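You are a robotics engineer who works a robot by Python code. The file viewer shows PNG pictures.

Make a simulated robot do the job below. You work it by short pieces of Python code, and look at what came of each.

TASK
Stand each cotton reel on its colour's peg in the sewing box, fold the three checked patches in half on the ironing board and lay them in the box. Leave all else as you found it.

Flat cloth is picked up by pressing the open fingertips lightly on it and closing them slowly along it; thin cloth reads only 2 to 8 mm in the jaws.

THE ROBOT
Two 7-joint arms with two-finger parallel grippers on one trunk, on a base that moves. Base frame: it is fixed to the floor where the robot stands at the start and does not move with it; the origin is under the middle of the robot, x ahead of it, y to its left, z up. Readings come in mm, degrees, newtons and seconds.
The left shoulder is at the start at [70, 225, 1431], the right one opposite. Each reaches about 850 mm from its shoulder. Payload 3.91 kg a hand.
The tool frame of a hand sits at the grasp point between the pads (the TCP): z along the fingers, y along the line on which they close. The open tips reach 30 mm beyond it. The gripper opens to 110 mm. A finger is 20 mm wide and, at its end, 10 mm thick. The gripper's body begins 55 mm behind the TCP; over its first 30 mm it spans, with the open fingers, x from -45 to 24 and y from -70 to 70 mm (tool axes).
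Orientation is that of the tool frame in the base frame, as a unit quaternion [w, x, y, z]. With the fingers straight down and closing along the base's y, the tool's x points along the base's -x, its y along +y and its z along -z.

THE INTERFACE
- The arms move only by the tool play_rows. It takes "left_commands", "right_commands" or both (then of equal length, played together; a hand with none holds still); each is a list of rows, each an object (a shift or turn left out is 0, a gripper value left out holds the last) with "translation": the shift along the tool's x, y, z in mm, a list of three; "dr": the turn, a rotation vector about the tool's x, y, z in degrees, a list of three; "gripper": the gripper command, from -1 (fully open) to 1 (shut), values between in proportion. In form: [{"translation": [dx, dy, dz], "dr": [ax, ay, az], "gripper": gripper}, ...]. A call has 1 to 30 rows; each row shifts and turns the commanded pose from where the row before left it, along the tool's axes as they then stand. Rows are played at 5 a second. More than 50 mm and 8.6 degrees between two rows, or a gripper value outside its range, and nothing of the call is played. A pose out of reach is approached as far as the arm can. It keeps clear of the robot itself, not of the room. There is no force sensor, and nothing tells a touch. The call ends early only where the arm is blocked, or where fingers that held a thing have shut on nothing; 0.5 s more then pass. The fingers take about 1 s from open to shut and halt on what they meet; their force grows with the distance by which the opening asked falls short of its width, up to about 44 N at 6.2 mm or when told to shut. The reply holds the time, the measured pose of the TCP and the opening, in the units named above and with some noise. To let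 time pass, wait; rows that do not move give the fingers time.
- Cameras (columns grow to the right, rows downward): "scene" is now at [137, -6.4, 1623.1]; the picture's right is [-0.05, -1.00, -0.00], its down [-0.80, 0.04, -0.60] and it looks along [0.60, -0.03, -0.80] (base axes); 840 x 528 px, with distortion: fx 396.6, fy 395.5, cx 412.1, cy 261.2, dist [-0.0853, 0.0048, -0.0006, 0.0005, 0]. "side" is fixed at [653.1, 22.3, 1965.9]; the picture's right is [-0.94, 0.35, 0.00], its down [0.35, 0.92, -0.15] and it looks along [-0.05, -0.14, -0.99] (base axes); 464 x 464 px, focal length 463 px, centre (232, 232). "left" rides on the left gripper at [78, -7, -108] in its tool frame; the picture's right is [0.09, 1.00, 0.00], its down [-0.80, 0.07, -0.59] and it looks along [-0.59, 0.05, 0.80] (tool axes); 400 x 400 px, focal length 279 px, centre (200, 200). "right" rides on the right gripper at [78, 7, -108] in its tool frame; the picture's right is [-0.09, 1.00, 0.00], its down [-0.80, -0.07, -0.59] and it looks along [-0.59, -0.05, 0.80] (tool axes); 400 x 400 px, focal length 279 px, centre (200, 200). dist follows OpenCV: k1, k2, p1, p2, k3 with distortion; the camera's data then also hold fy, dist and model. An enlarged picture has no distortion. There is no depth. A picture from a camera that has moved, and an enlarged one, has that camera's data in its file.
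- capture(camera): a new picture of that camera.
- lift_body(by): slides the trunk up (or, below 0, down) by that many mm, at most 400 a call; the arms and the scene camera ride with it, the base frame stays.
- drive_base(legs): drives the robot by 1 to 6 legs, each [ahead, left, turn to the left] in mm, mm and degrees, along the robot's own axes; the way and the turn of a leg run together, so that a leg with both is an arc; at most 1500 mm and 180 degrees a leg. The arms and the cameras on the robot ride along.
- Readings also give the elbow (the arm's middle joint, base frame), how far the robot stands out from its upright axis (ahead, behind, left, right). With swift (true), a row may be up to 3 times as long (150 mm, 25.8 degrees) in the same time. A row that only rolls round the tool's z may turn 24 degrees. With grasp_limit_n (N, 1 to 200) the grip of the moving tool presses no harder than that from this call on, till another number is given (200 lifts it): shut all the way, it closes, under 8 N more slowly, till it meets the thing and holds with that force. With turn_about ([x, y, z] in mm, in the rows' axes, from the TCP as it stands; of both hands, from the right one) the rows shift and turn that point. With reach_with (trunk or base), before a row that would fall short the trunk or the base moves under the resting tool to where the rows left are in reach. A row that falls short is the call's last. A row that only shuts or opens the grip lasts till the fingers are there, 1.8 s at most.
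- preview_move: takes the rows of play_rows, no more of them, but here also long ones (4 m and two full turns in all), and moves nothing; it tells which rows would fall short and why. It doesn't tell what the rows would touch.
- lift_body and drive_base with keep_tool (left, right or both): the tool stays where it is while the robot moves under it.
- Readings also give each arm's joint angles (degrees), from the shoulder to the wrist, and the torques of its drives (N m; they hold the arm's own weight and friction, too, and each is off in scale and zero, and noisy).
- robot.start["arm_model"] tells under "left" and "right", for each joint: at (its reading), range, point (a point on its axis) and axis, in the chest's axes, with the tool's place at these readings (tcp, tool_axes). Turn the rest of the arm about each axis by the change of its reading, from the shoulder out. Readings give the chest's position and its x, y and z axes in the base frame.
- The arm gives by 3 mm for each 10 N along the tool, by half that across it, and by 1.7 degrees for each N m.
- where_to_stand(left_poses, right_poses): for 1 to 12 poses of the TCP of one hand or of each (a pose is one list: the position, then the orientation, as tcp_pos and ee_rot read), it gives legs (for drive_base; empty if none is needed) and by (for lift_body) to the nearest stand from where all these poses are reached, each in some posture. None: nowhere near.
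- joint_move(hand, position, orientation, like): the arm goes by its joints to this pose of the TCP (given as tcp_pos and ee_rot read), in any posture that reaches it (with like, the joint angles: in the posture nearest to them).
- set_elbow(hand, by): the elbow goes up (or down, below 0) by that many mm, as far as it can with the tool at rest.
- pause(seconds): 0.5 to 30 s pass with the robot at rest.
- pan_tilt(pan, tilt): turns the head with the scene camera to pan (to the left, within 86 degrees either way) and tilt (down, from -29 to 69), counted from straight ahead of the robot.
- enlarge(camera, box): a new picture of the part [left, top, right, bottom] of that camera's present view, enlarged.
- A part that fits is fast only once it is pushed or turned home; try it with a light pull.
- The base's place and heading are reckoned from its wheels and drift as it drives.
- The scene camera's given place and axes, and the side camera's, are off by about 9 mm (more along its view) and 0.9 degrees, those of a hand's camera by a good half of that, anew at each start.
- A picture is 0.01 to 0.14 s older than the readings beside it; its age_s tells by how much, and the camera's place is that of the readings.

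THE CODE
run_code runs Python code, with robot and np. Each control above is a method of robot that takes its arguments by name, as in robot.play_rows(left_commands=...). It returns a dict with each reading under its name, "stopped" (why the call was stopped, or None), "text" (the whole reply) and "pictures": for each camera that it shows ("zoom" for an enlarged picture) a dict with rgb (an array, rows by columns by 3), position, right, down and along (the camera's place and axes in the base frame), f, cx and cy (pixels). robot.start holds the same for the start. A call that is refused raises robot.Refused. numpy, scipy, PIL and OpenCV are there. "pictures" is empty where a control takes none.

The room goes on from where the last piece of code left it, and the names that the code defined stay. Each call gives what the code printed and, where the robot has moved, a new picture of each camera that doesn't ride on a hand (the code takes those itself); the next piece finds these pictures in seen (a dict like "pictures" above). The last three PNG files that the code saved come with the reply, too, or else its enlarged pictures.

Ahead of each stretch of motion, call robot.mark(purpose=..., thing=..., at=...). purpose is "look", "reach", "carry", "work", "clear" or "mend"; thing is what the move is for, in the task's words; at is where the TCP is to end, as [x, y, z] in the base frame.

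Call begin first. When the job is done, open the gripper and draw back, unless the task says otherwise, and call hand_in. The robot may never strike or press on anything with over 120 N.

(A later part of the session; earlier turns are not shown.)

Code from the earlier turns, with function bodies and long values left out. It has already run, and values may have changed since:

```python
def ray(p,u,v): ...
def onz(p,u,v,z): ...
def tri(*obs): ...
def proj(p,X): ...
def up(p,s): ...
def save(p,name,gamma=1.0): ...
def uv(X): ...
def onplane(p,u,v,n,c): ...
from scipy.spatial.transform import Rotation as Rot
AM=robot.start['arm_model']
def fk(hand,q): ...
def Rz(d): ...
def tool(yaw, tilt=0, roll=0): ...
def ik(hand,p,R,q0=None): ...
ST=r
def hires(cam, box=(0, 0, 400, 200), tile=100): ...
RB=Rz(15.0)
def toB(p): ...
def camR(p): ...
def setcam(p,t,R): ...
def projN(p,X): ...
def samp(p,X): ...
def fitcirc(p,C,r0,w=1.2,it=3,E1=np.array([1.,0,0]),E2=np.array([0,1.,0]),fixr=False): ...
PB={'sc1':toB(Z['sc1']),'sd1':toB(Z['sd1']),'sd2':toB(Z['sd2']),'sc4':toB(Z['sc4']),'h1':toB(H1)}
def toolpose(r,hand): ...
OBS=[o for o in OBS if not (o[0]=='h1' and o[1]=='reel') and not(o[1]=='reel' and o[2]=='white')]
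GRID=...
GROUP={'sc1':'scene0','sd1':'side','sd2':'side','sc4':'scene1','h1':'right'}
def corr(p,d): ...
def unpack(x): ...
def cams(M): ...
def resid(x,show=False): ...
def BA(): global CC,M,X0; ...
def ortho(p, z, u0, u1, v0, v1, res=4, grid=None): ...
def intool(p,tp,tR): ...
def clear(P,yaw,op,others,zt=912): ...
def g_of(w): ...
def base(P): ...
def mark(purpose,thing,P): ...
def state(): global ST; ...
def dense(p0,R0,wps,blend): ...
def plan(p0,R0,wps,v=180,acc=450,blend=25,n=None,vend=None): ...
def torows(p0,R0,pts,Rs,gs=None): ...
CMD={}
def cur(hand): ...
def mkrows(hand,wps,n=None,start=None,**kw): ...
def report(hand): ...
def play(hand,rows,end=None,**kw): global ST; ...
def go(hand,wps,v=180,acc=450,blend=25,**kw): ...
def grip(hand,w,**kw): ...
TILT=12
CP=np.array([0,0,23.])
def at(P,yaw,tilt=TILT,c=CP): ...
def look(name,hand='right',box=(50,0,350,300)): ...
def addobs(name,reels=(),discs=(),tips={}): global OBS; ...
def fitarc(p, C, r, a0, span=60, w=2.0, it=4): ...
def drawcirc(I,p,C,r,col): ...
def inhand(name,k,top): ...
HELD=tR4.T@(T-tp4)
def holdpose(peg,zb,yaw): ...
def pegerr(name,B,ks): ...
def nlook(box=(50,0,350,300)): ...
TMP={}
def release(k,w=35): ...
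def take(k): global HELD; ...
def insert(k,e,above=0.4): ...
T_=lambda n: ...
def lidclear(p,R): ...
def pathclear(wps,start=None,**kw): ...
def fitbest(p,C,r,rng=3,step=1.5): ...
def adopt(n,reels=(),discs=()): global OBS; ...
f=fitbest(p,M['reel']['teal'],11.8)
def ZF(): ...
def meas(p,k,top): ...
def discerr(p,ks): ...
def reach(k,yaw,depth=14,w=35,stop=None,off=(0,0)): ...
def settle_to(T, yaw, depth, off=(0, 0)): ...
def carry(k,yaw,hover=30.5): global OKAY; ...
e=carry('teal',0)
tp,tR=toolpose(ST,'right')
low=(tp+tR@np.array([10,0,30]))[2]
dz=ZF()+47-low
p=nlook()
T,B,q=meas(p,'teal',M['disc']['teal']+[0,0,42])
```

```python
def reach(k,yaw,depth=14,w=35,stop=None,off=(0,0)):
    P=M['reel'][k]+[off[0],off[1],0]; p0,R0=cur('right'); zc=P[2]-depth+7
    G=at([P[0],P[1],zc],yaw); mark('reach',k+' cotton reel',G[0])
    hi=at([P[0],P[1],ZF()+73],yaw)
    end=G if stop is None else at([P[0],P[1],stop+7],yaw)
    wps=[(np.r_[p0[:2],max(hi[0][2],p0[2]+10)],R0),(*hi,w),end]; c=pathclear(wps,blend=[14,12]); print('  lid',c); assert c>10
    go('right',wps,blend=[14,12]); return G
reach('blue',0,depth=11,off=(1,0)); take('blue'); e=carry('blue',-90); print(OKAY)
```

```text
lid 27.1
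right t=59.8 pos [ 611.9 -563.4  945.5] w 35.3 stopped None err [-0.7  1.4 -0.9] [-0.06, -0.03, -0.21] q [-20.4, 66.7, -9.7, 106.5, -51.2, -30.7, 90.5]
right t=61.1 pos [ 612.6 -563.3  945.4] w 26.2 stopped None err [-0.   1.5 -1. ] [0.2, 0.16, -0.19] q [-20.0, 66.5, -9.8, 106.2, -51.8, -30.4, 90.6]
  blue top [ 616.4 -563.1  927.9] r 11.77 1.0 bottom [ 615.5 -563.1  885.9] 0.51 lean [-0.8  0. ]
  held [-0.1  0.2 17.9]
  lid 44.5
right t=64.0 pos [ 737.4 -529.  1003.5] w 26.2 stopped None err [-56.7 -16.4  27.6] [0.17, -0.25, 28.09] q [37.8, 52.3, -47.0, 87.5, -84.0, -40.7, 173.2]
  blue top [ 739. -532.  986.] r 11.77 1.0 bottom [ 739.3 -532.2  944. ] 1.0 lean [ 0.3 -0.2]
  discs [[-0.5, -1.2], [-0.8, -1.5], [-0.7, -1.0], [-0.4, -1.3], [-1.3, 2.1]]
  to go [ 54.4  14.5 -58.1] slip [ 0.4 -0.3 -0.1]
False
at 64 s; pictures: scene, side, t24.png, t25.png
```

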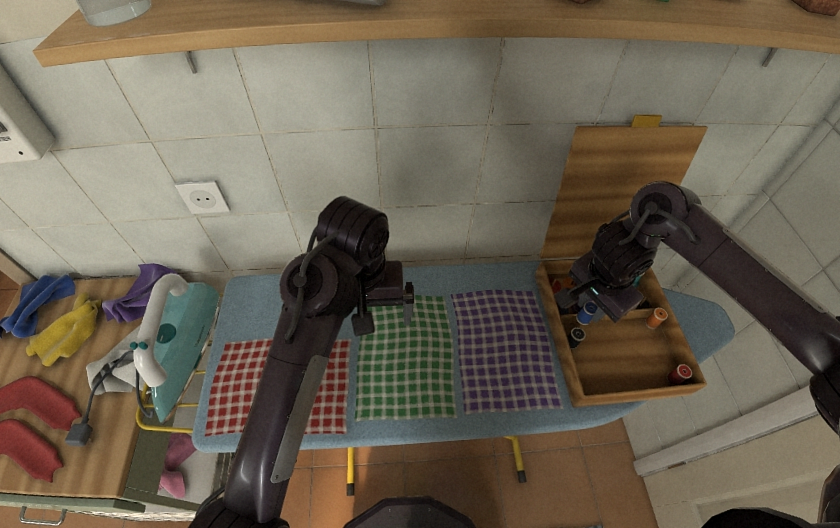

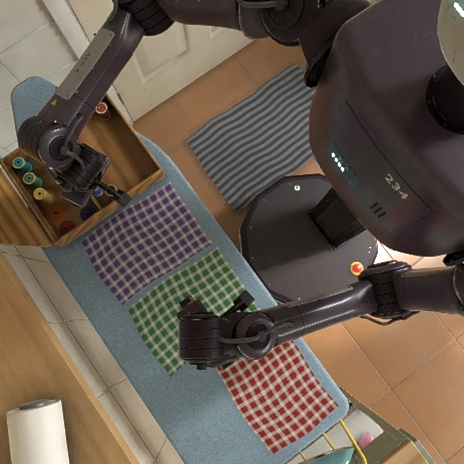

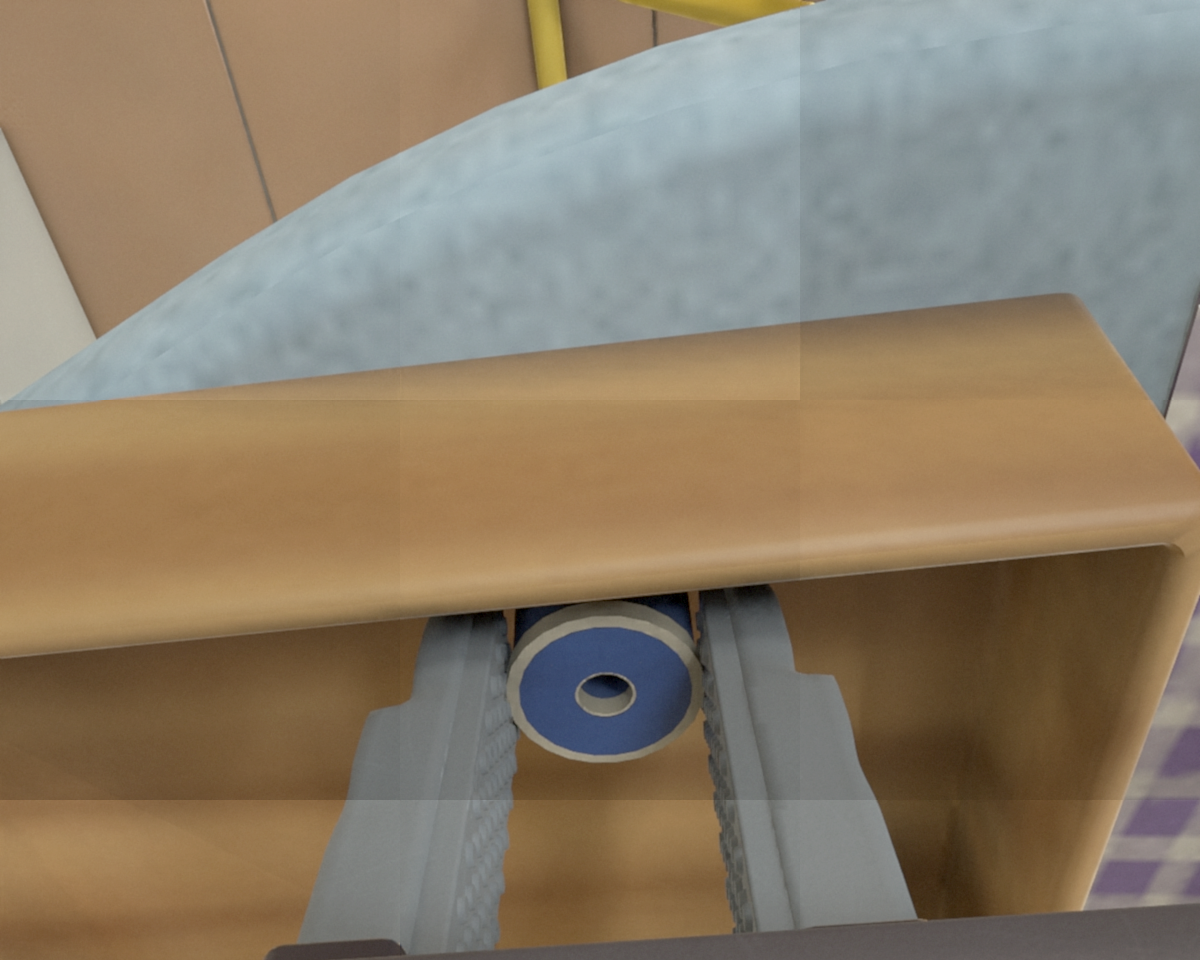

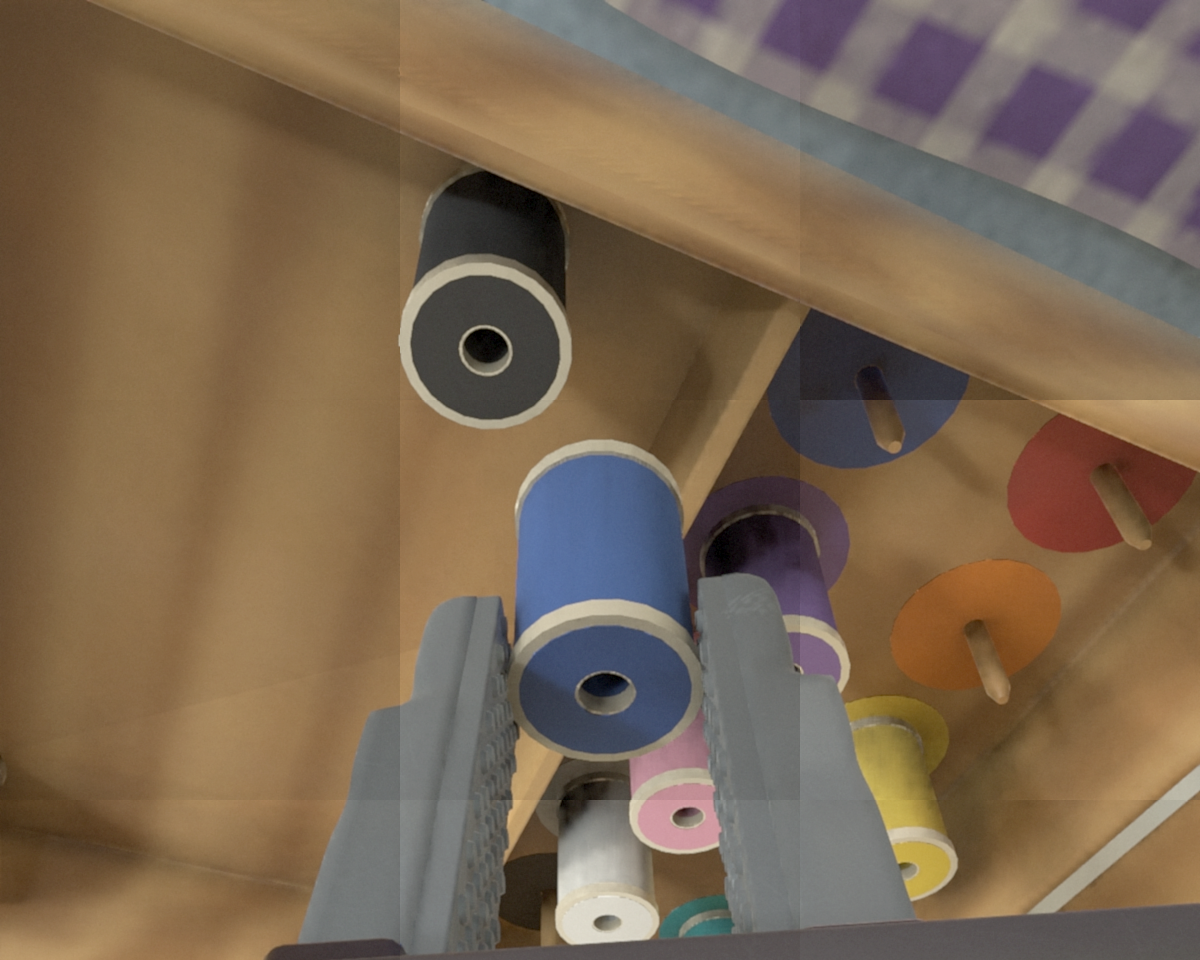

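```python
print(ST['text'])
def chest():
    return RB.T@np.array(ST['chest position']), RB.T@np.array(ST['chest axes']).T
print(chest())
def selfmotion(hand,p,R,q0,step=4,n=60):
    m=AM[hand]; lo,hi=np.array(m['range']).T; out={}
    def F(q):
        P,RR,_=fk(hand,q); return np.r_[P-p,5*np.degrees(Rot.from_matrix(RR@R.T).as_rotvec())]
    def J(q): return np.array([(F(q+1e-3*e)-F(q))/1e-3 for e in np.eye(7)]).T
    for sg in (1,-1):
        q=np.array(q0,float); pn=None
        for i in range(n):
            for _ in range(4): q=q-np.linalg.pinv(J(q))@F(q)
            out[sg*i]=q.copy(); nv=np.linalg.svd(J(q))[2][-1]
            if pn is None: nv=nv*sg*np.sign(nv[1])
            elif nv@pn<0: nv=-nv
            pn=nv; q=q+step*nv
            if (q<lo-25).any() or (q>hi+25).any(): break
    return [out[k] for k in sorted(out)]
cp,cR=chest(); q0=ST['right_joint angles']; P,R,pts=fk('right',q0); print(cp+cR@P,toolpose(ST,'right')[0])
for q in selfmotion('right',P,R,q0,step=10): print(q,cp+cR@fk('right',q)[2][3])
```

```text
time_s: 64.0
left_tcp_pos: [710.8, 55.9, 1077.9]
left_ee_rot: [-0.001, -0.129, 0.992, 0.001]
left_width: 109.8
left_joint angles: [7.4, -8.8, -20.1, 104.3, -13.6, -114.8, 33.4]
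left_joint torques: [9.91, -5.94, -0.39, 7.2, 0.04, 0.14, -0.08]
left_elbow: [375.0, 98.0, 1139.0]
right_tcp_pos: [849.2, -320.1, 1003.5]
right_ee_rot: [0.096, 0.396, 0.912, -0.039]
right_width: 26.2
right_joint angles: [37.8, 52.3, -47.0, 87.5, -84.0, -40.7, 173.2]
right_joint torques: [12.42, 6.78, 6.83, 3.53, 0.23, -0.34, -0.08]
right_elbow: [607.0, -488.0, 1284.0]
right hand out of reach, approached as far as the arm can: row 12 (row 12: joint 5, 7 at its end (1 is at the shoulder); short by 11.0 mm and 6.0 degrees)
right joints allow a turn about the tool's z of: [0.0, -360.0]
trunk travel left (down, up): [-926.0, 14.0]
robot x, y, heading: [297.3, -100.5, 15.1]
stands out: [530.0, 260.0, 280.0, 530.0]
chest position: [301.7, -102.3, 1429.7]
chest axes: [[0.9665, 0.2566, -0.0033], [-0.2566, 0.9665, 0.0018], [0.0036, -0.0009, 1.0]]
head pan, tilt: [-3.0, 53.1]
(array([ 264.9, -176.9, 1429.7]), array([[ 1.,  0.,  0.],
       [-0.,  1., -0.],
       [-0.,  0.,  1.]]))
[ 734.2 -528.  1005.6] [ 737.4 -529.  1003.5]
[  21.1   26.9   -1.9   80.3 -107.3  -73.2  164.3] [ 444.6 -535.5 1187.1]
[  21.4   31.2   -7.3   81.8 -102.9  -67.9  164.4] [ 442.1 -553.6 1196.9]
[ 22.5  35.5 -13.2  83.1 -99.  -62.6 165.3] [ 441.8 -571.  1209.2]
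[ 24.3  39.7 -19.4  84.1 -95.5 -57.6 166.6] [ 443.3 -586.7 1223.1]
[ 26.8  43.5 -26.   85.1 -92.3 -52.9 168.1] [ 446.1 -600.4 1238.1]
[ 29.9  46.9 -32.8  86.  -89.4 -48.5 169.8] [ 450.  -612.  1253.5]
[ 33.6  49.8 -39.8  86.8 -86.6 -44.4 171.5] [ 454.5 -621.4 1268.9]
[ 37.8  52.3 -47.   87.5 -84.  -40.7 173.2] [ 459.5 -628.8 1283.9]
[ 42.4  54.3 -54.3  88.2 -81.5 -37.3 174.9] [ 464.8 -634.5 1298.4]
[ 47.3  55.8 -61.8  88.8 -79.2 -34.2 176.5] [ 470.2 -638.7 1312.4]
[ 52.4  56.9 -69.2  89.4 -76.9 -31.3 178.2] [ 475.7 -641.7 1325.9]
[ 57.7  57.6 -76.7  89.9 -74.7 -28.6 179.8] [ 481.2 -643.5 1339. ]
[ 63.1  58.  -84.2  90.4 -72.5 -26.1 181.4] [ 486.9 -644.3 1351.8]
[ 68.5  58.  -91.7  91.  -70.2 -23.6 183.1] [ 492.8 -644.2 1364.6]
[ 73.9  57.6 -99.2  91.5 -67.9 -21.2 184.8] [ 498.8 -643.2 1377.3]
[  79.2   56.8 -106.7   92.   -65.5  -18.8  186.6] [ 505.2 -641.1 1390.3]
[  84.4   55.6 -114.1   92.5  -62.9  -16.4  188.6] [ 511.9 -637.9 1403.6]
[  89.4   54.  -121.4   93.1  -60.   -13.9  190.7] [ 519.1 -633.4 1417.3]
[  94.1   52.  -128.6   93.7  -56.9  -11.4  193.1] [ 526.8 -627.3 1431.4]
[  98.5   49.4 -135.6   94.3  -53.5   -8.9  195.7] [ 534.9 -619.3 1445.9]
at 64 s; pictures: none, as the robot has not moved
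```

```python
CMD.pop('right',None)
def preview(hand,wps,**kw):
    t=robot.preview_move(**{hand+'_commands':mkrows(hand,wps,**kw)})['text']; print('  preview:',t); return t.startswith('every row')
tp,tR=toolpose(ST,'right')
peg=M['disc']['blue']
wps=[holdpose(peg+[-20,-10,0],ZF()+60,30),holdpose(peg,ZF()+57,90)]
print(len(mkrows('right',wps)),pathclear(wps)); preview('right',wps)
cp,cR=chest(); q=ST['right_joint angles']
for name,w in [('b30',wps[0]),('b90',wps[1]),('black',at([716,-520,922],90)),('blackpeg',at([797,-700,922],90)),('orange',at([748,-706,922],90)),('opeg',at([855,-561,922],0)),('red',at([625,-703,922],90)),('rpeg',at([854,-515,940],0))]:
    q,e=ik('right',cR.T@(w[0]-cp),cR.T@w[1],q); print(name,q,round(e,1),cp+cR@fk('right',q)[2][3])
```

```text
22 48.8
  preview: every row is in reach
b30 [ 56.1  61.1 -74.   83.3 -62.  -11.1  75.3] 0.0 [ 466.8 -653.6 1343.9]
b90 [  76.5   49.2 -101.6   65.1  -63.    12.4   17.3] 0.0 [ 533.3 -614.9 1376.4]
black [ 64.7  59.2 -97.6  78.5 -54.9   4.6  18.1] 0.0 [ 482.3 -648.  1354.3]
blackpeg [  67.    34.4 -144.3   14.7  -25.9   61.1   25.1] 0.0 [ 557.  -560.4 1315.3]
orange [  68.7   45.8 -117.1   28.6  -54.2   39.    -5.1] 0.0 [ 532.7 -603.3 1340.7]
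opeg [ 62.4  42.8 -86.2  50.9 -53.5  -7.   94.6] 0.0 [ 537.1 -589.7 1322.7]
red [ 56.6  75.8 -94.9  69.  -53.3  17.1  -5. ] 0.0 [ 405.6 -686.3 1377.2]
rpeg [ 59.6  42.6 -77.3  58.4 -58.6 -15.9  97.6] 0.0 [ 533.5 -589.1 1314.9]
at 64 s; pictures: scene, side
```

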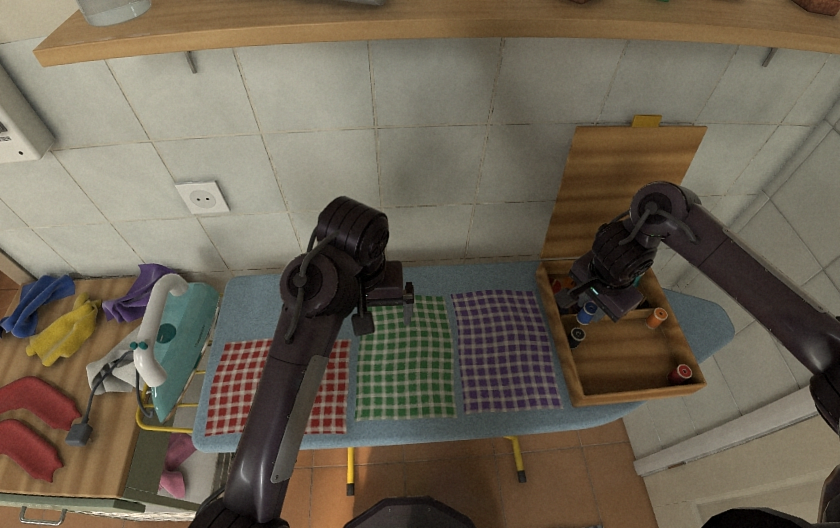

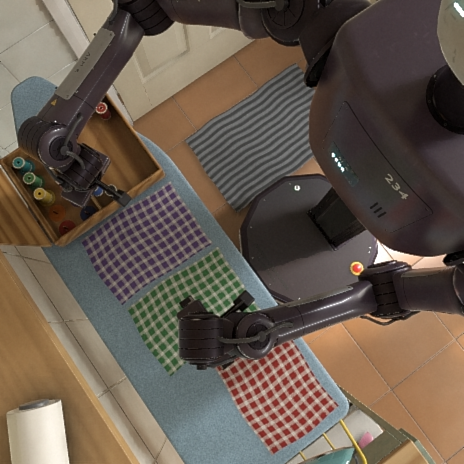

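```python
q00=ST['right_joint angles']
for name,w in [('here0',holdpose(np.array([739,-532]),ZF()+60,0)),('peg0',holdpose(peg,ZF()+60,0)),('peg90',holdpose(peg,ZF()+60,90))]:
    P,R=cR.T@(w[0]-cp),cR.T@w[1]
    q,e=ik('right',P,R,q00); print(name)
    for q in selfmotion('right',P,R,q,step=16,n=24): print('  ',q,cp+cR@fk('right',q)[2][3])
```

```text
here0
   [  15.7   13.3   24.7   83.5 -103.5  -79.2   77.6] [ 425.4 -477.4 1155.4]
   [ 13.3  20.7  16.4  85.3 -97.6 -70.4  80.1] [ 412.1 -511.5 1162.9]
   [ 12.1  28.6   7.9  86.9 -92.4 -61.7  83.6] [ 403.9 -546.3 1177.7]
   [ 12.4  36.6  -1.   88.3 -87.4 -53.4  87.5] [ 400.7 -578.8 1198.5]
   [ 14.3  44.2 -10.4  89.6 -82.4 -45.7  91.6] [ 401.9 -606.9 1223.7]
   [ 17.9  51.1 -20.6  90.8 -77.6 -38.9  95.6] [ 406.7 -629.2 1250.8]
   [ 23.4  56.7 -31.6  91.9 -73.2 -33.1  99.4] [ 413.7 -645.3 1277.3]
   [ 30.5  61.  -43.1  92.8 -69.2 -28.4 102.8] [ 421.7 -656.  1301.3]
   [ 38.7  63.9 -55.   93.5 -65.6 -24.6 105.7] [ 429.6 -662.6 1322.3]
   [ 47.5  65.8 -67.1  94.2 -62.3 -21.5 108.4] [ 437.4 -666.5 1341. ]
   [ 56.7  66.8 -79.1  94.8 -59.3 -18.7 110.9] [ 445.2 -668.4 1358. ]
   [ 66.1  67.  -91.2  95.3 -56.3 -16.2 113.4] [ 453.  -668.7 1374.3]
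   [  75.5   66.4 -103.3   95.9  -53.1  -13.8  115.9] [ 461.4 -667.6 1390.6]
   [  84.6   65.  -115.3   96.4  -49.6  -11.4  118.7] [ 470.8 -664.8 1407.6]
   [  93.2   62.6 -127.2   97.   -45.6   -9.   122. ] [ 481.6 -659.6 1426.1]
   [ 101.    59.  -138.7   97.7  -40.7   -6.3  125.8] [ 494.6 -651.  1446.5]
   [ 107.4   54.1 -149.7   98.4  -34.8   -3.7  130.4] [ 510.1 -637.6 1468.5]
   [ 112.2   47.7 -159.7   99.   -27.7   -1.1  135.9] [ 527.9 -618.  1490.5]
   [ 115.2   40.4 -168.7   99.6  -19.6    1.   142. ] [ 546.8 -592.  1510.3]
peg0
   [ 22.6  -1.8  10.3  78.9  74.6 -86.3 -84.5] [ 463.3 -394.6 1160.4]
   [ 19.7  -0.5   9.   81.7  64.4 -88.2 -73.4] [ 449.4 -401.  1153.9]
   [ 17.2   0.1   9.3  84.3  53.2 -89.1 -62.6] [ 437.4 -403.9 1149. ]
   [ 15.2   0.2  10.5  86.4  41.6 -89.5 -52.2] [ 427.4 -405.1 1145.4]
   [ 13.7   0.2  12.2  88.1  29.6 -89.7 -42. ] [ 419.7 -405.5 1142.9]
   [ 12.7   0.1  14.4  89.1  17.4 -89.8 -31.9] [ 414.4 -405.7 1141.3]
   [ 12.2   0.   16.7  89.7   5.2 -89.8 -22. ] [ 411.7 -406.1 1140.6]
   [ 12.2   0.1  19.1  89.6  -7.1 -89.8 -12.1] [ 411.6 -407.2 1140.5]
   [ 12.7   0.4  21.4  89.  -19.4 -89.8  -2.1] [ 413.9 -409.3 1141.3]
   [ 13.7   0.9  23.4  87.8 -31.5 -89.7   7.9] [ 418.4 -412.9 1142.7]
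   [ 15.    1.8  25.1  86.1 -43.5 -89.4  18.2] [ 424.6 -418.2 1145. ]
   [ 16.5   3.2  26.1  83.9 -55.1 -89.   28.6] [ 432.1 -425.7 1148.2]
   [ 18.3   5.2  26.1  81.3 -66.1 -88.   39.4] [ 440.1 -436.  1152.4]
   [ 19.9   8.1  24.4  78.5 -75.9 -85.8  50.4] [ 447.3 -450.6 1157.7]
   [ 20.9  12.4  20.   76.2 -83.  -81.6  60.8] [ 451.4 -471.2 1164.1]
   [ 21.5  18.3  12.6  75.2 -86.  -74.5  69.6] [ 451.5 -498.7 1173.1]
   [ 22.2  25.1   3.5  75.3 -85.6 -66.   76.5] [ 450.3 -528.7 1186.1]
   [ 23.7  31.9  -6.2  76.  -83.6 -57.4  82.2] [ 450.5 -556.9 1203.3]
   [ 26.4  38.2 -16.4  76.9 -80.8 -49.2  87.2] [ 452.8 -581.5 1223.9]
   [ 30.4  43.9 -27.2  78.  -77.5 -41.7  91.9] [ 457.3 -601.7 1246.7]
   [ 35.7  48.6 -38.4  79.  -74.1 -35.   96.1] [ 463.3 -617.1 1270.1]
   [ 42.2  52.2 -50.1  80.  -70.6 -29.1 100.1] [ 470.4 -628.  1293. ]
   [ 49.5  54.7 -62.   81.  -67.1 -24.  103.8] [ 477.9 -635.2 1314.9]
   [ 57.3  56.3 -74.1  81.9 -63.7 -19.5 107.4] [ 485.8 -639.4 1335.8]
   [ 65.5  56.9 -86.1  82.8 -60.1 -15.5 110.9] [ 494.  -640.9 1356. ]
   [ 73.7  56.6 -98.2  83.6 -56.3 -11.6 114.5] [ 502.7 -640.1 1375.9]
   [  81.7   55.4 -110.2   84.5  -52.2   -8.   118.3] [ 512.1 -636.9 1396.1]
   [  89.3   53.2 -121.9   85.4  -47.5   -4.4  122.6] [ 522.4 -630.6 1416.9]
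   [  96.2   49.9 -133.4   86.4  -42.1   -1.   127.4] [ 533.8 -620.8 1438.2]
   [ 102.1   45.5 -144.3   87.3  -35.8    2.3  132.8] [ 546.4 -606.5 1459.6]
   [ 106.6   40.  -154.4   88.2  -28.6    5.2  138.8] [ 559.8 -587.1 1479.8]
   [ 109.8   33.7 -163.8   88.9  -20.6    7.5  145.5] [ 573.5 -562.8 1497.2]
peg90
   [ 106.2   30.2 -169.6   75.7   -8.9   34.1   59.5] [ 585.6 -548.6 1483.9]
   [ 104.5   34.7 -161.3   75.   -19.1   33.    51.9] [ 576.5 -566.1 1474.1]
   [ 101.7   38.7 -152.4   73.9  -28.7   31.    44.7] [ 567.7 -581.3 1461.1]
   [  97.9   42.3 -142.8   72.4  -37.5   28.3   37.9] [ 559.3 -593.7 1445.5]
   [  93.2   45.2 -132.5   70.7  -45.5   24.8   31.7] [ 551.5 -603.2 1428.4]
   [  87.7   47.4 -121.7   68.8  -52.6   20.8   26. ] [ 544.2 -610.  1410.4]
   [  81.7   48.8 -110.4   66.9  -58.9   16.2   21. ] [ 537.6 -614.1 1392. ]
   [ 75.4  49.5 -98.9  65.  -64.5  11.2  16.4] [ 531.4 -616.  1373.6]
   [ 69.   49.5 -87.2  63.1 -69.5   5.6  12.2] [ 525.8 -615.6 1355.2]
   [ 62.8  48.6 -75.3  61.2 -74.1  -0.5   8.4] [ 520.7 -613.  1336.8]
   [ 56.9  47.1 -63.5  59.4 -78.2  -7.2   4.9] [ 516.3 -608.1 1318.6]
   [ 51.7  44.8 -51.8  57.5 -82.1 -14.6   1.6] [ 512.6 -600.8 1300.5]
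   [ 47.2  41.8 -40.2  55.6 -85.8 -22.7  -1.5] [ 509.9 -591.  1283.1]
   [ 43.6  38.3 -28.9  53.6 -89.2 -31.5  -4.3] [ 508.5 -578.7 1266.8]
   [ 41.   34.2 -17.9  51.7 -92.4 -40.9  -7. ] [ 508.7 -564.1 1252.3]
   [ 39.4  29.9  -7.1  49.7 -95.5 -50.8  -9.3] [ 510.7 -547.7 1240.3]
   [ 38.8  25.4   3.4  47.7 -98.5 -61.2 -11.5] [ 514.5 -530.4 1231.5]
   [  39.1   21.1   13.7   45.4 -101.5  -71.8  -13.2] [ 520.2 -513.  1226.2]
   [  40.4   17.2   23.9   42.9 -104.8  -82.5  -14.4] [ 527.6 -496.8 1225.1]
   [  42.5   14.    33.6   39.5 -108.7  -93.2  -14.4] [ 536.9 -484.  1228.6]
at 64 s; pictures: none, as the robot has not moved
```

```python
mark('mend','blue cotton reel',holdpose(peg,ZF(),90)[0])
go('right',wps)
def hovercheck(k):
    global OKAY
    peg=M['disc'][k]
    p=nlook(); tp,tR=toolpose(ST,'right'); T,B,q=meas(p,k,tp+tR@HELD)
    near=sorted(GRID,key=lambda j:np.linalg.norm(M['disc'][j]-peg))[:5]
    d=discerr(p,near); e=peg+(0 if d is None else d)-B; print('  to go',e,'slip',tR.T@(T-tp)-HELD)
    OKAY=d is not None and q>0.5 and np.linalg.norm((B-T)[:2])<1.2 and np.linalg.norm(e[:2])<3
    return e
e=hovercheck('blue')
```

```text
right t=68.7 pos [ 795.9 -520.  1002. ] w 26.2 stopped None err [ 1.4  0.2 -0.4] [-0.29, 0.0, 0.11] q [57.7, 48.0, -66.3, 61.2, -76.8, -6.1, 6.4]
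  blue top [ 796.2 -516.3  984.5] r 11.78 1.0 bottom [ 796.1 -516.2  942.5] 1.0 lean [-0.1  0.1]
  discs [[-0.3, 0.6], [-0.3, 0.6], [-0.3, 0.6], [-0.2, 0.7]]
  to go [ -2.1   0.4 -56.6] slip [-0.  -0.5  0. ]
at 69 s; pictures: scene, side, t26.png
```

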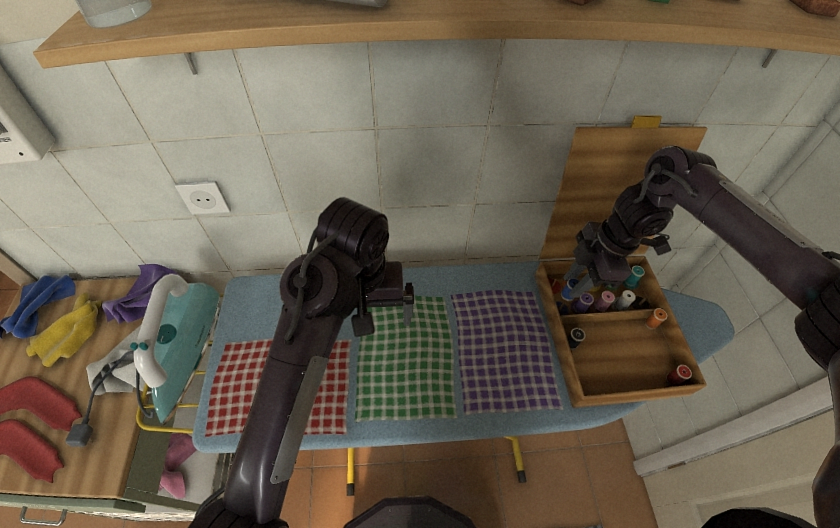

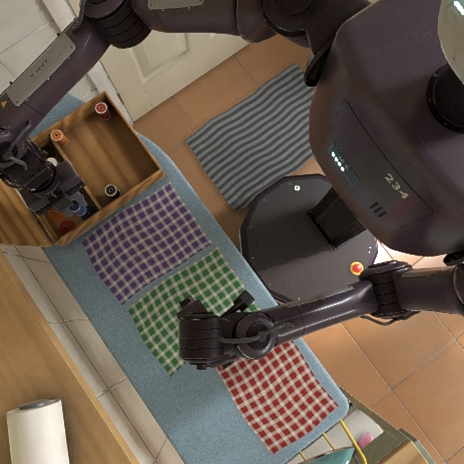

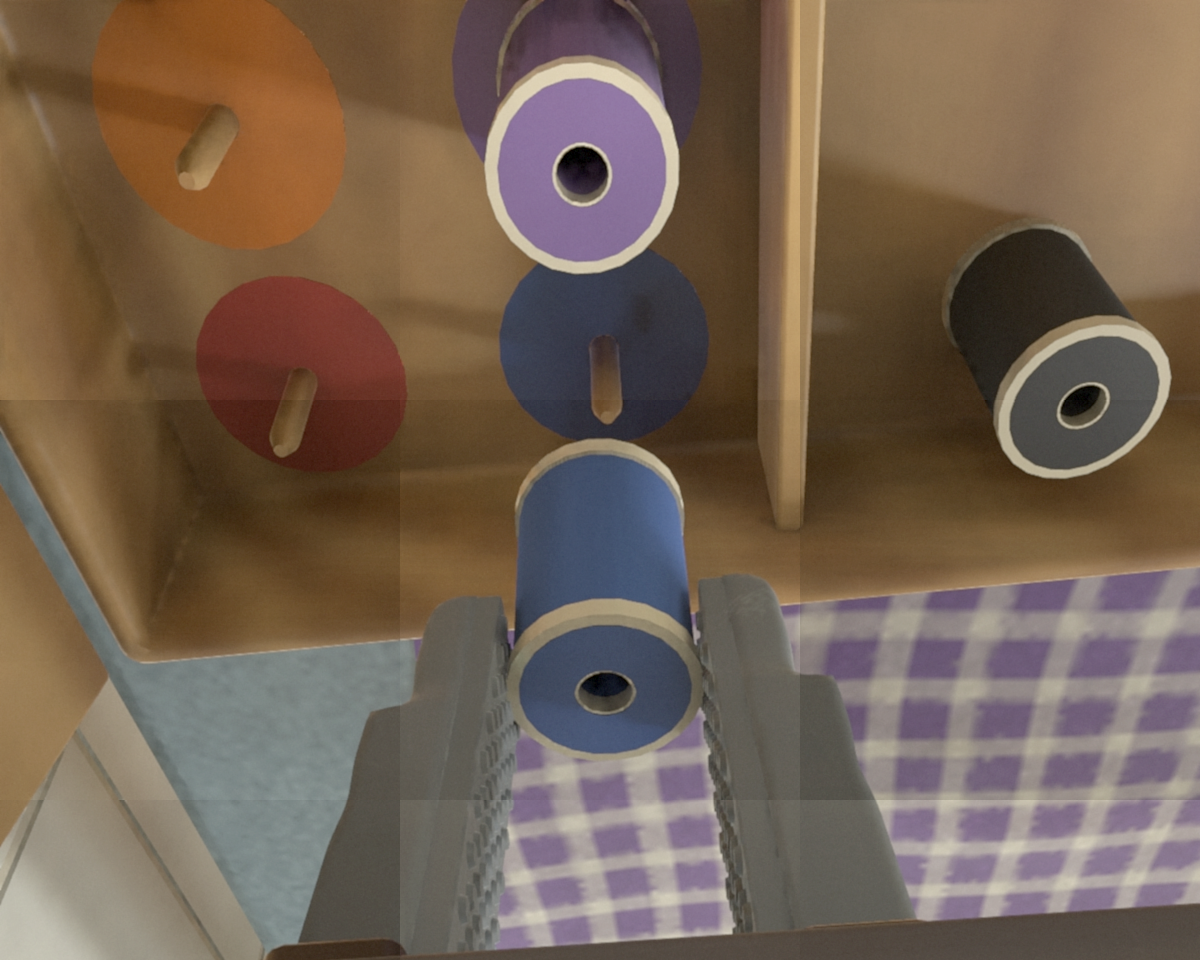

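```python
mark('carry','blue cotton reel',holdpose(peg,ZF(),90)[0])
p0,R0=cur('right'); assert preview('right',[(p0+e,R0)])
go('right',[(p0+[e[0],e[1],e[2]+29.5],R0)],v=80)
e=hovercheck('blue'); assert OKAY
def insert(k,e,above=0.4):
    p0,R0=cur('right')
    go('right',[(p0+[e[0],e[1],-3],R0),(p0+[e[0],e[1],e[2]+above],R0)],v=40,blend=2)
    p=nlook(); tp,tR=toolpose(ST,'right'); T,B,q=meas(p,k,tp+tR@HELD); sl=tR.T@(T-tp)-HELD; print('  off peg',T-[0,0,42]-M['disc'][k], 'slip',sl)
    assert np.linalg.norm((T-M['disc'][k])[:2])<2.2 and np.linalg.norm(sl)<1.2
insert('blue',e)
```

```text
preview: every row is in reach
right t=69.7 pos [ 793.4 -520.   974.3] w 26.2 stopped None err [ 1.  -0.1 -0.9] [-0.36, 0.11, -0.04] q [55.6, 46.3, -67.2, 58.0, -73.4, -6.0, 4.3]
  blue top [ 793.6 -516.3  956.8] r 11.76 1.0 bottom [ 793.5 -516.2  914.8] 1.0 lean [-0.1  0.1]
  discs [[-0.4, 0.8], [-0.5, 0.6], [-0.5, 0.6], [-0.5, 0.7]]
  to go [  0.3   0.5 -28.9] slip [ 0.1 -0.5 -0. ]
right t=70.8 pos [ 793.8 -519.5  945.9] w 26.2 stopped None err [ 1.1 -0.1 -0.8] [-0.36, 0.11, -0.04] q [54.3, 43.4, -68.4, 52.8, -70.2, -5.5, 1.3]
  blue top [ 794.1 -515.8  928.4] r 11.78 1.0 bottom [ 794.2 -515.9  886.4] 0.46 lean [ 0.1 -0.1]
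  off peg [-0.2  0.7  0.5] slip [-0.1 -0.5  0. ]
at 71 s; pictures: scene, side, t27.png, t28.png
```

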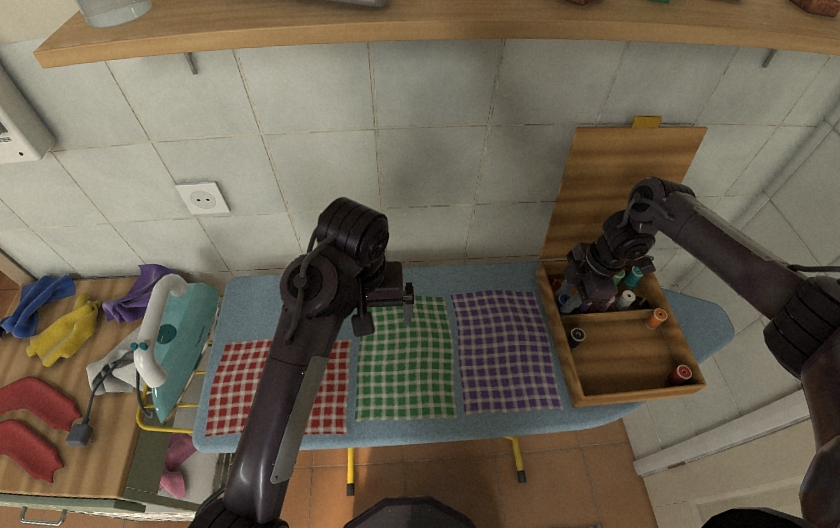

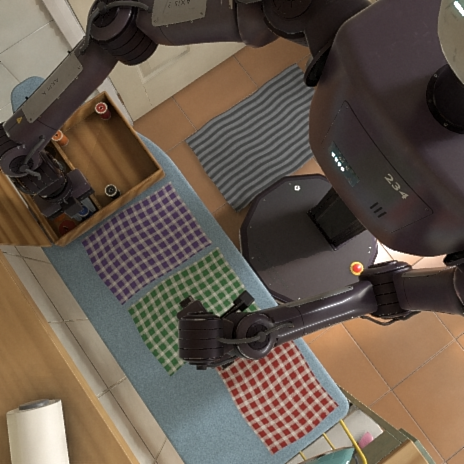

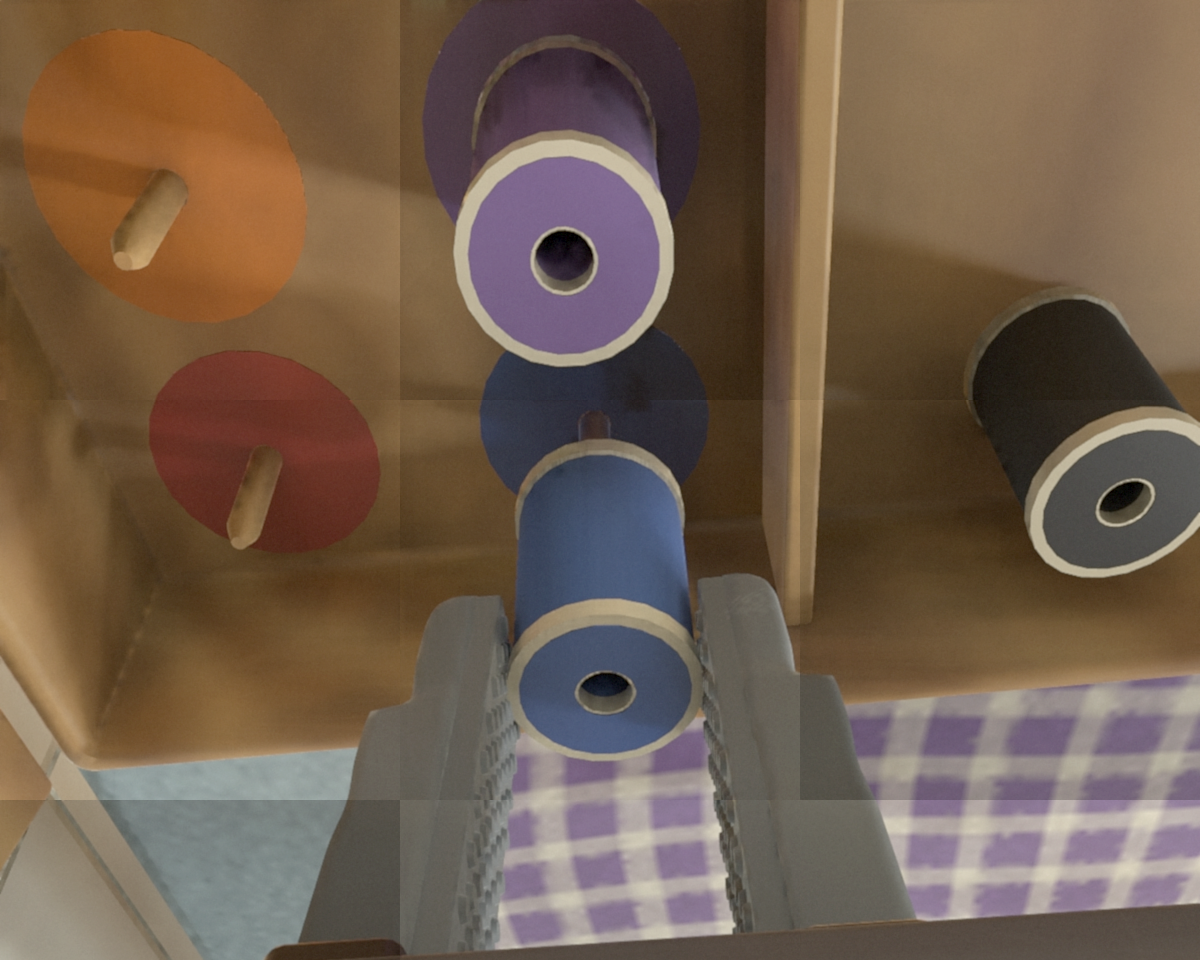

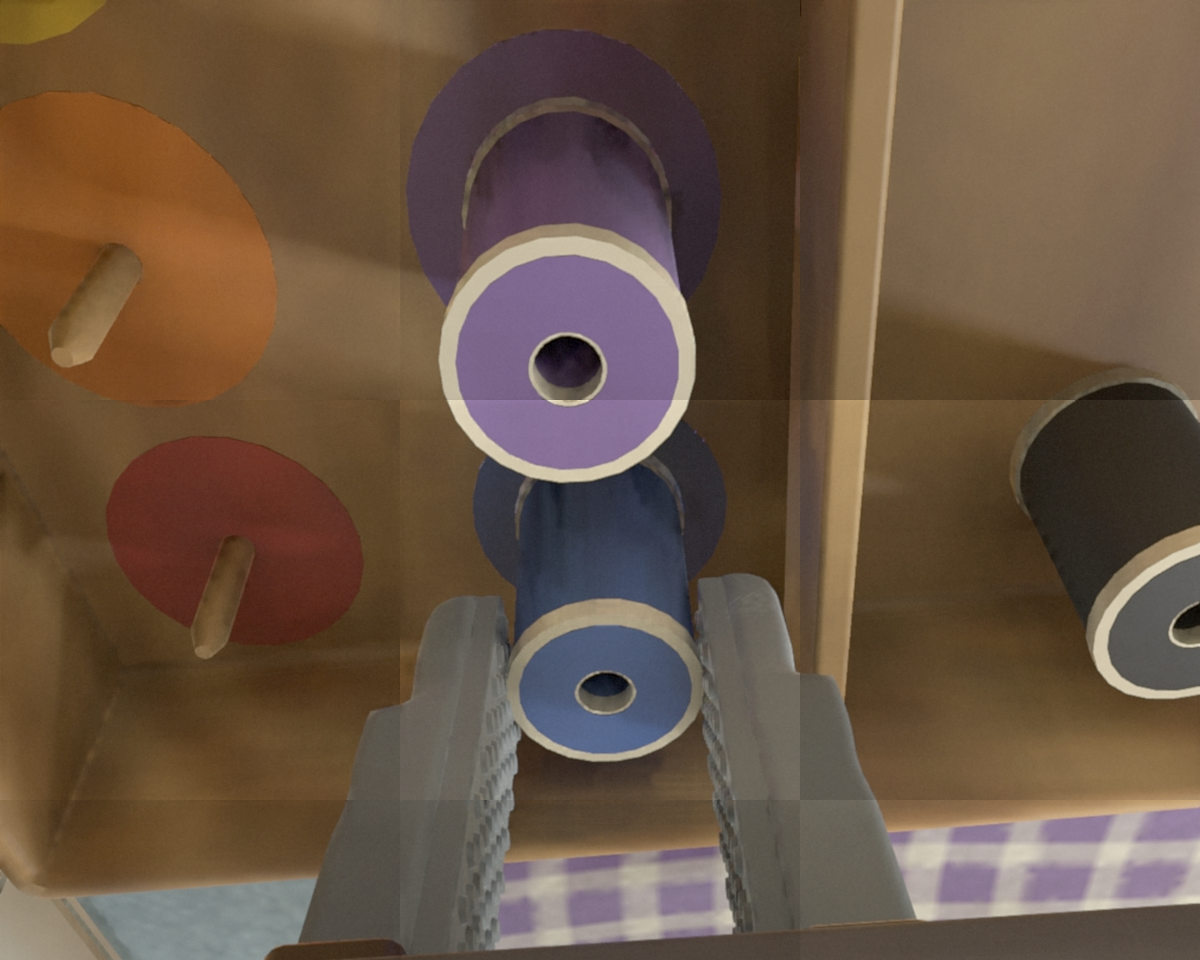

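```python
def at(P,yaw,tilt=None,c=CP):
    R=tool(yaw,TILT if tilt is None else tilt); return np.array(P,float)-R@c,R
CMD['right']=(CMD['right'][0]+np.array([0.7,0,-0.7]),CMD['right'][1])
cp,cR=chest()
for t in (0,-8):
  q=ST['right_joint angles']
  for name,w in [('black',at([716,-520,922],90,t)),('blackpeg',at([797,-700,922],90,t))]:
    q,e_=ik('right',cR.T@(w[0]-cp),cR.T@w[1],q); print(t,name,q,round(e_,1))
TILT=0
p0,R0=cur('right')
ok=preview('right',[(p0+[0,0,36],R0),at([716,-520,959],90),at([716,-520,922],90),at([716,-520,981],90),at([797,-700,981],90),at([797,-700,922],90)])
assert ok
release('blue',34); reach('black',90,depth=11); take('black'); e=carry('black',90); print(OKAY)
```

```text
0 black [ 59.4  56.  -88.6  81.1 -63.2 -12.7  21.7] 0.0
0 blackpeg [  69.7   35.5 -121.8   21.3  -53.8   31.1    0.9] 0.0
-8 black [ 63.9  52.2 -95.2  82.  -65.8 -19.1  28.5] 0.0
-8 blackpeg [  68.    39.5 -103.8   28.9  -60.1    6.9   -4.6] 0.0
  preview: every row is in reach
right t=71.4 pos [ 793.8 -519.9  946. ] w 34.2 stopped None err [ 0.4 -0.5 -0. ] [-0.36, 0.11, -0.04] q [54.3, 43.4, -68.5, 52.6, -70.3, -5.4, 1.2]
  lid 41.8
right t=73.1 pos [ 716.  -520.3  947.1] w 34.2 stopped None err [ 0.2 -0.2  0.2] [0.02, 0.16, -0.05] q [46.4, 55.4, -68.6, 80.9, -69.9, -20.3, 17.2]
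right t=74.2 pos [ 715.7 -519.9  946.9] w 26.2 stopped None err [-0.1  0.2 -0. ] [-0.16, 0.02, -0.05] q [46.3, 55.4, -68.6, 81.2, -69.8, -20.6, 17.4]
  black top [ 715.9 -519.8  927.9] r 11.75 1.0 bottom [ 715.9 -519.5  885.9] 0.98 lean [-0.   0.3]
  held [-0.1 -0.2 19. ]
  lid 43.3
right t=77.0 pos [ 798.6 -701.9  977.7] w 26.2 stopped None err [ 2.  -1.6  0.3] [-0.16, 0.02, -0.05] q [65.2, 40.8, -74.5, 20.0, -71.8, -5.2, -24.3]
  black top [ 798.9 -701.9  958.7] r 11.75 1.0 bottom [ 798.8 -701.6  916.7] 1.0 lean [-0.1  0.3]
  discs [[-0.4, 0.7], [-0.4, 0.5], [-0.9, -0.9], [0.0, 0.2]]
  to go [ -2.4   1.7 -30.8] slip [ 0. -0.  0.]
True
at 77 s; pictures: scene, side, t29.png, t30.png
```

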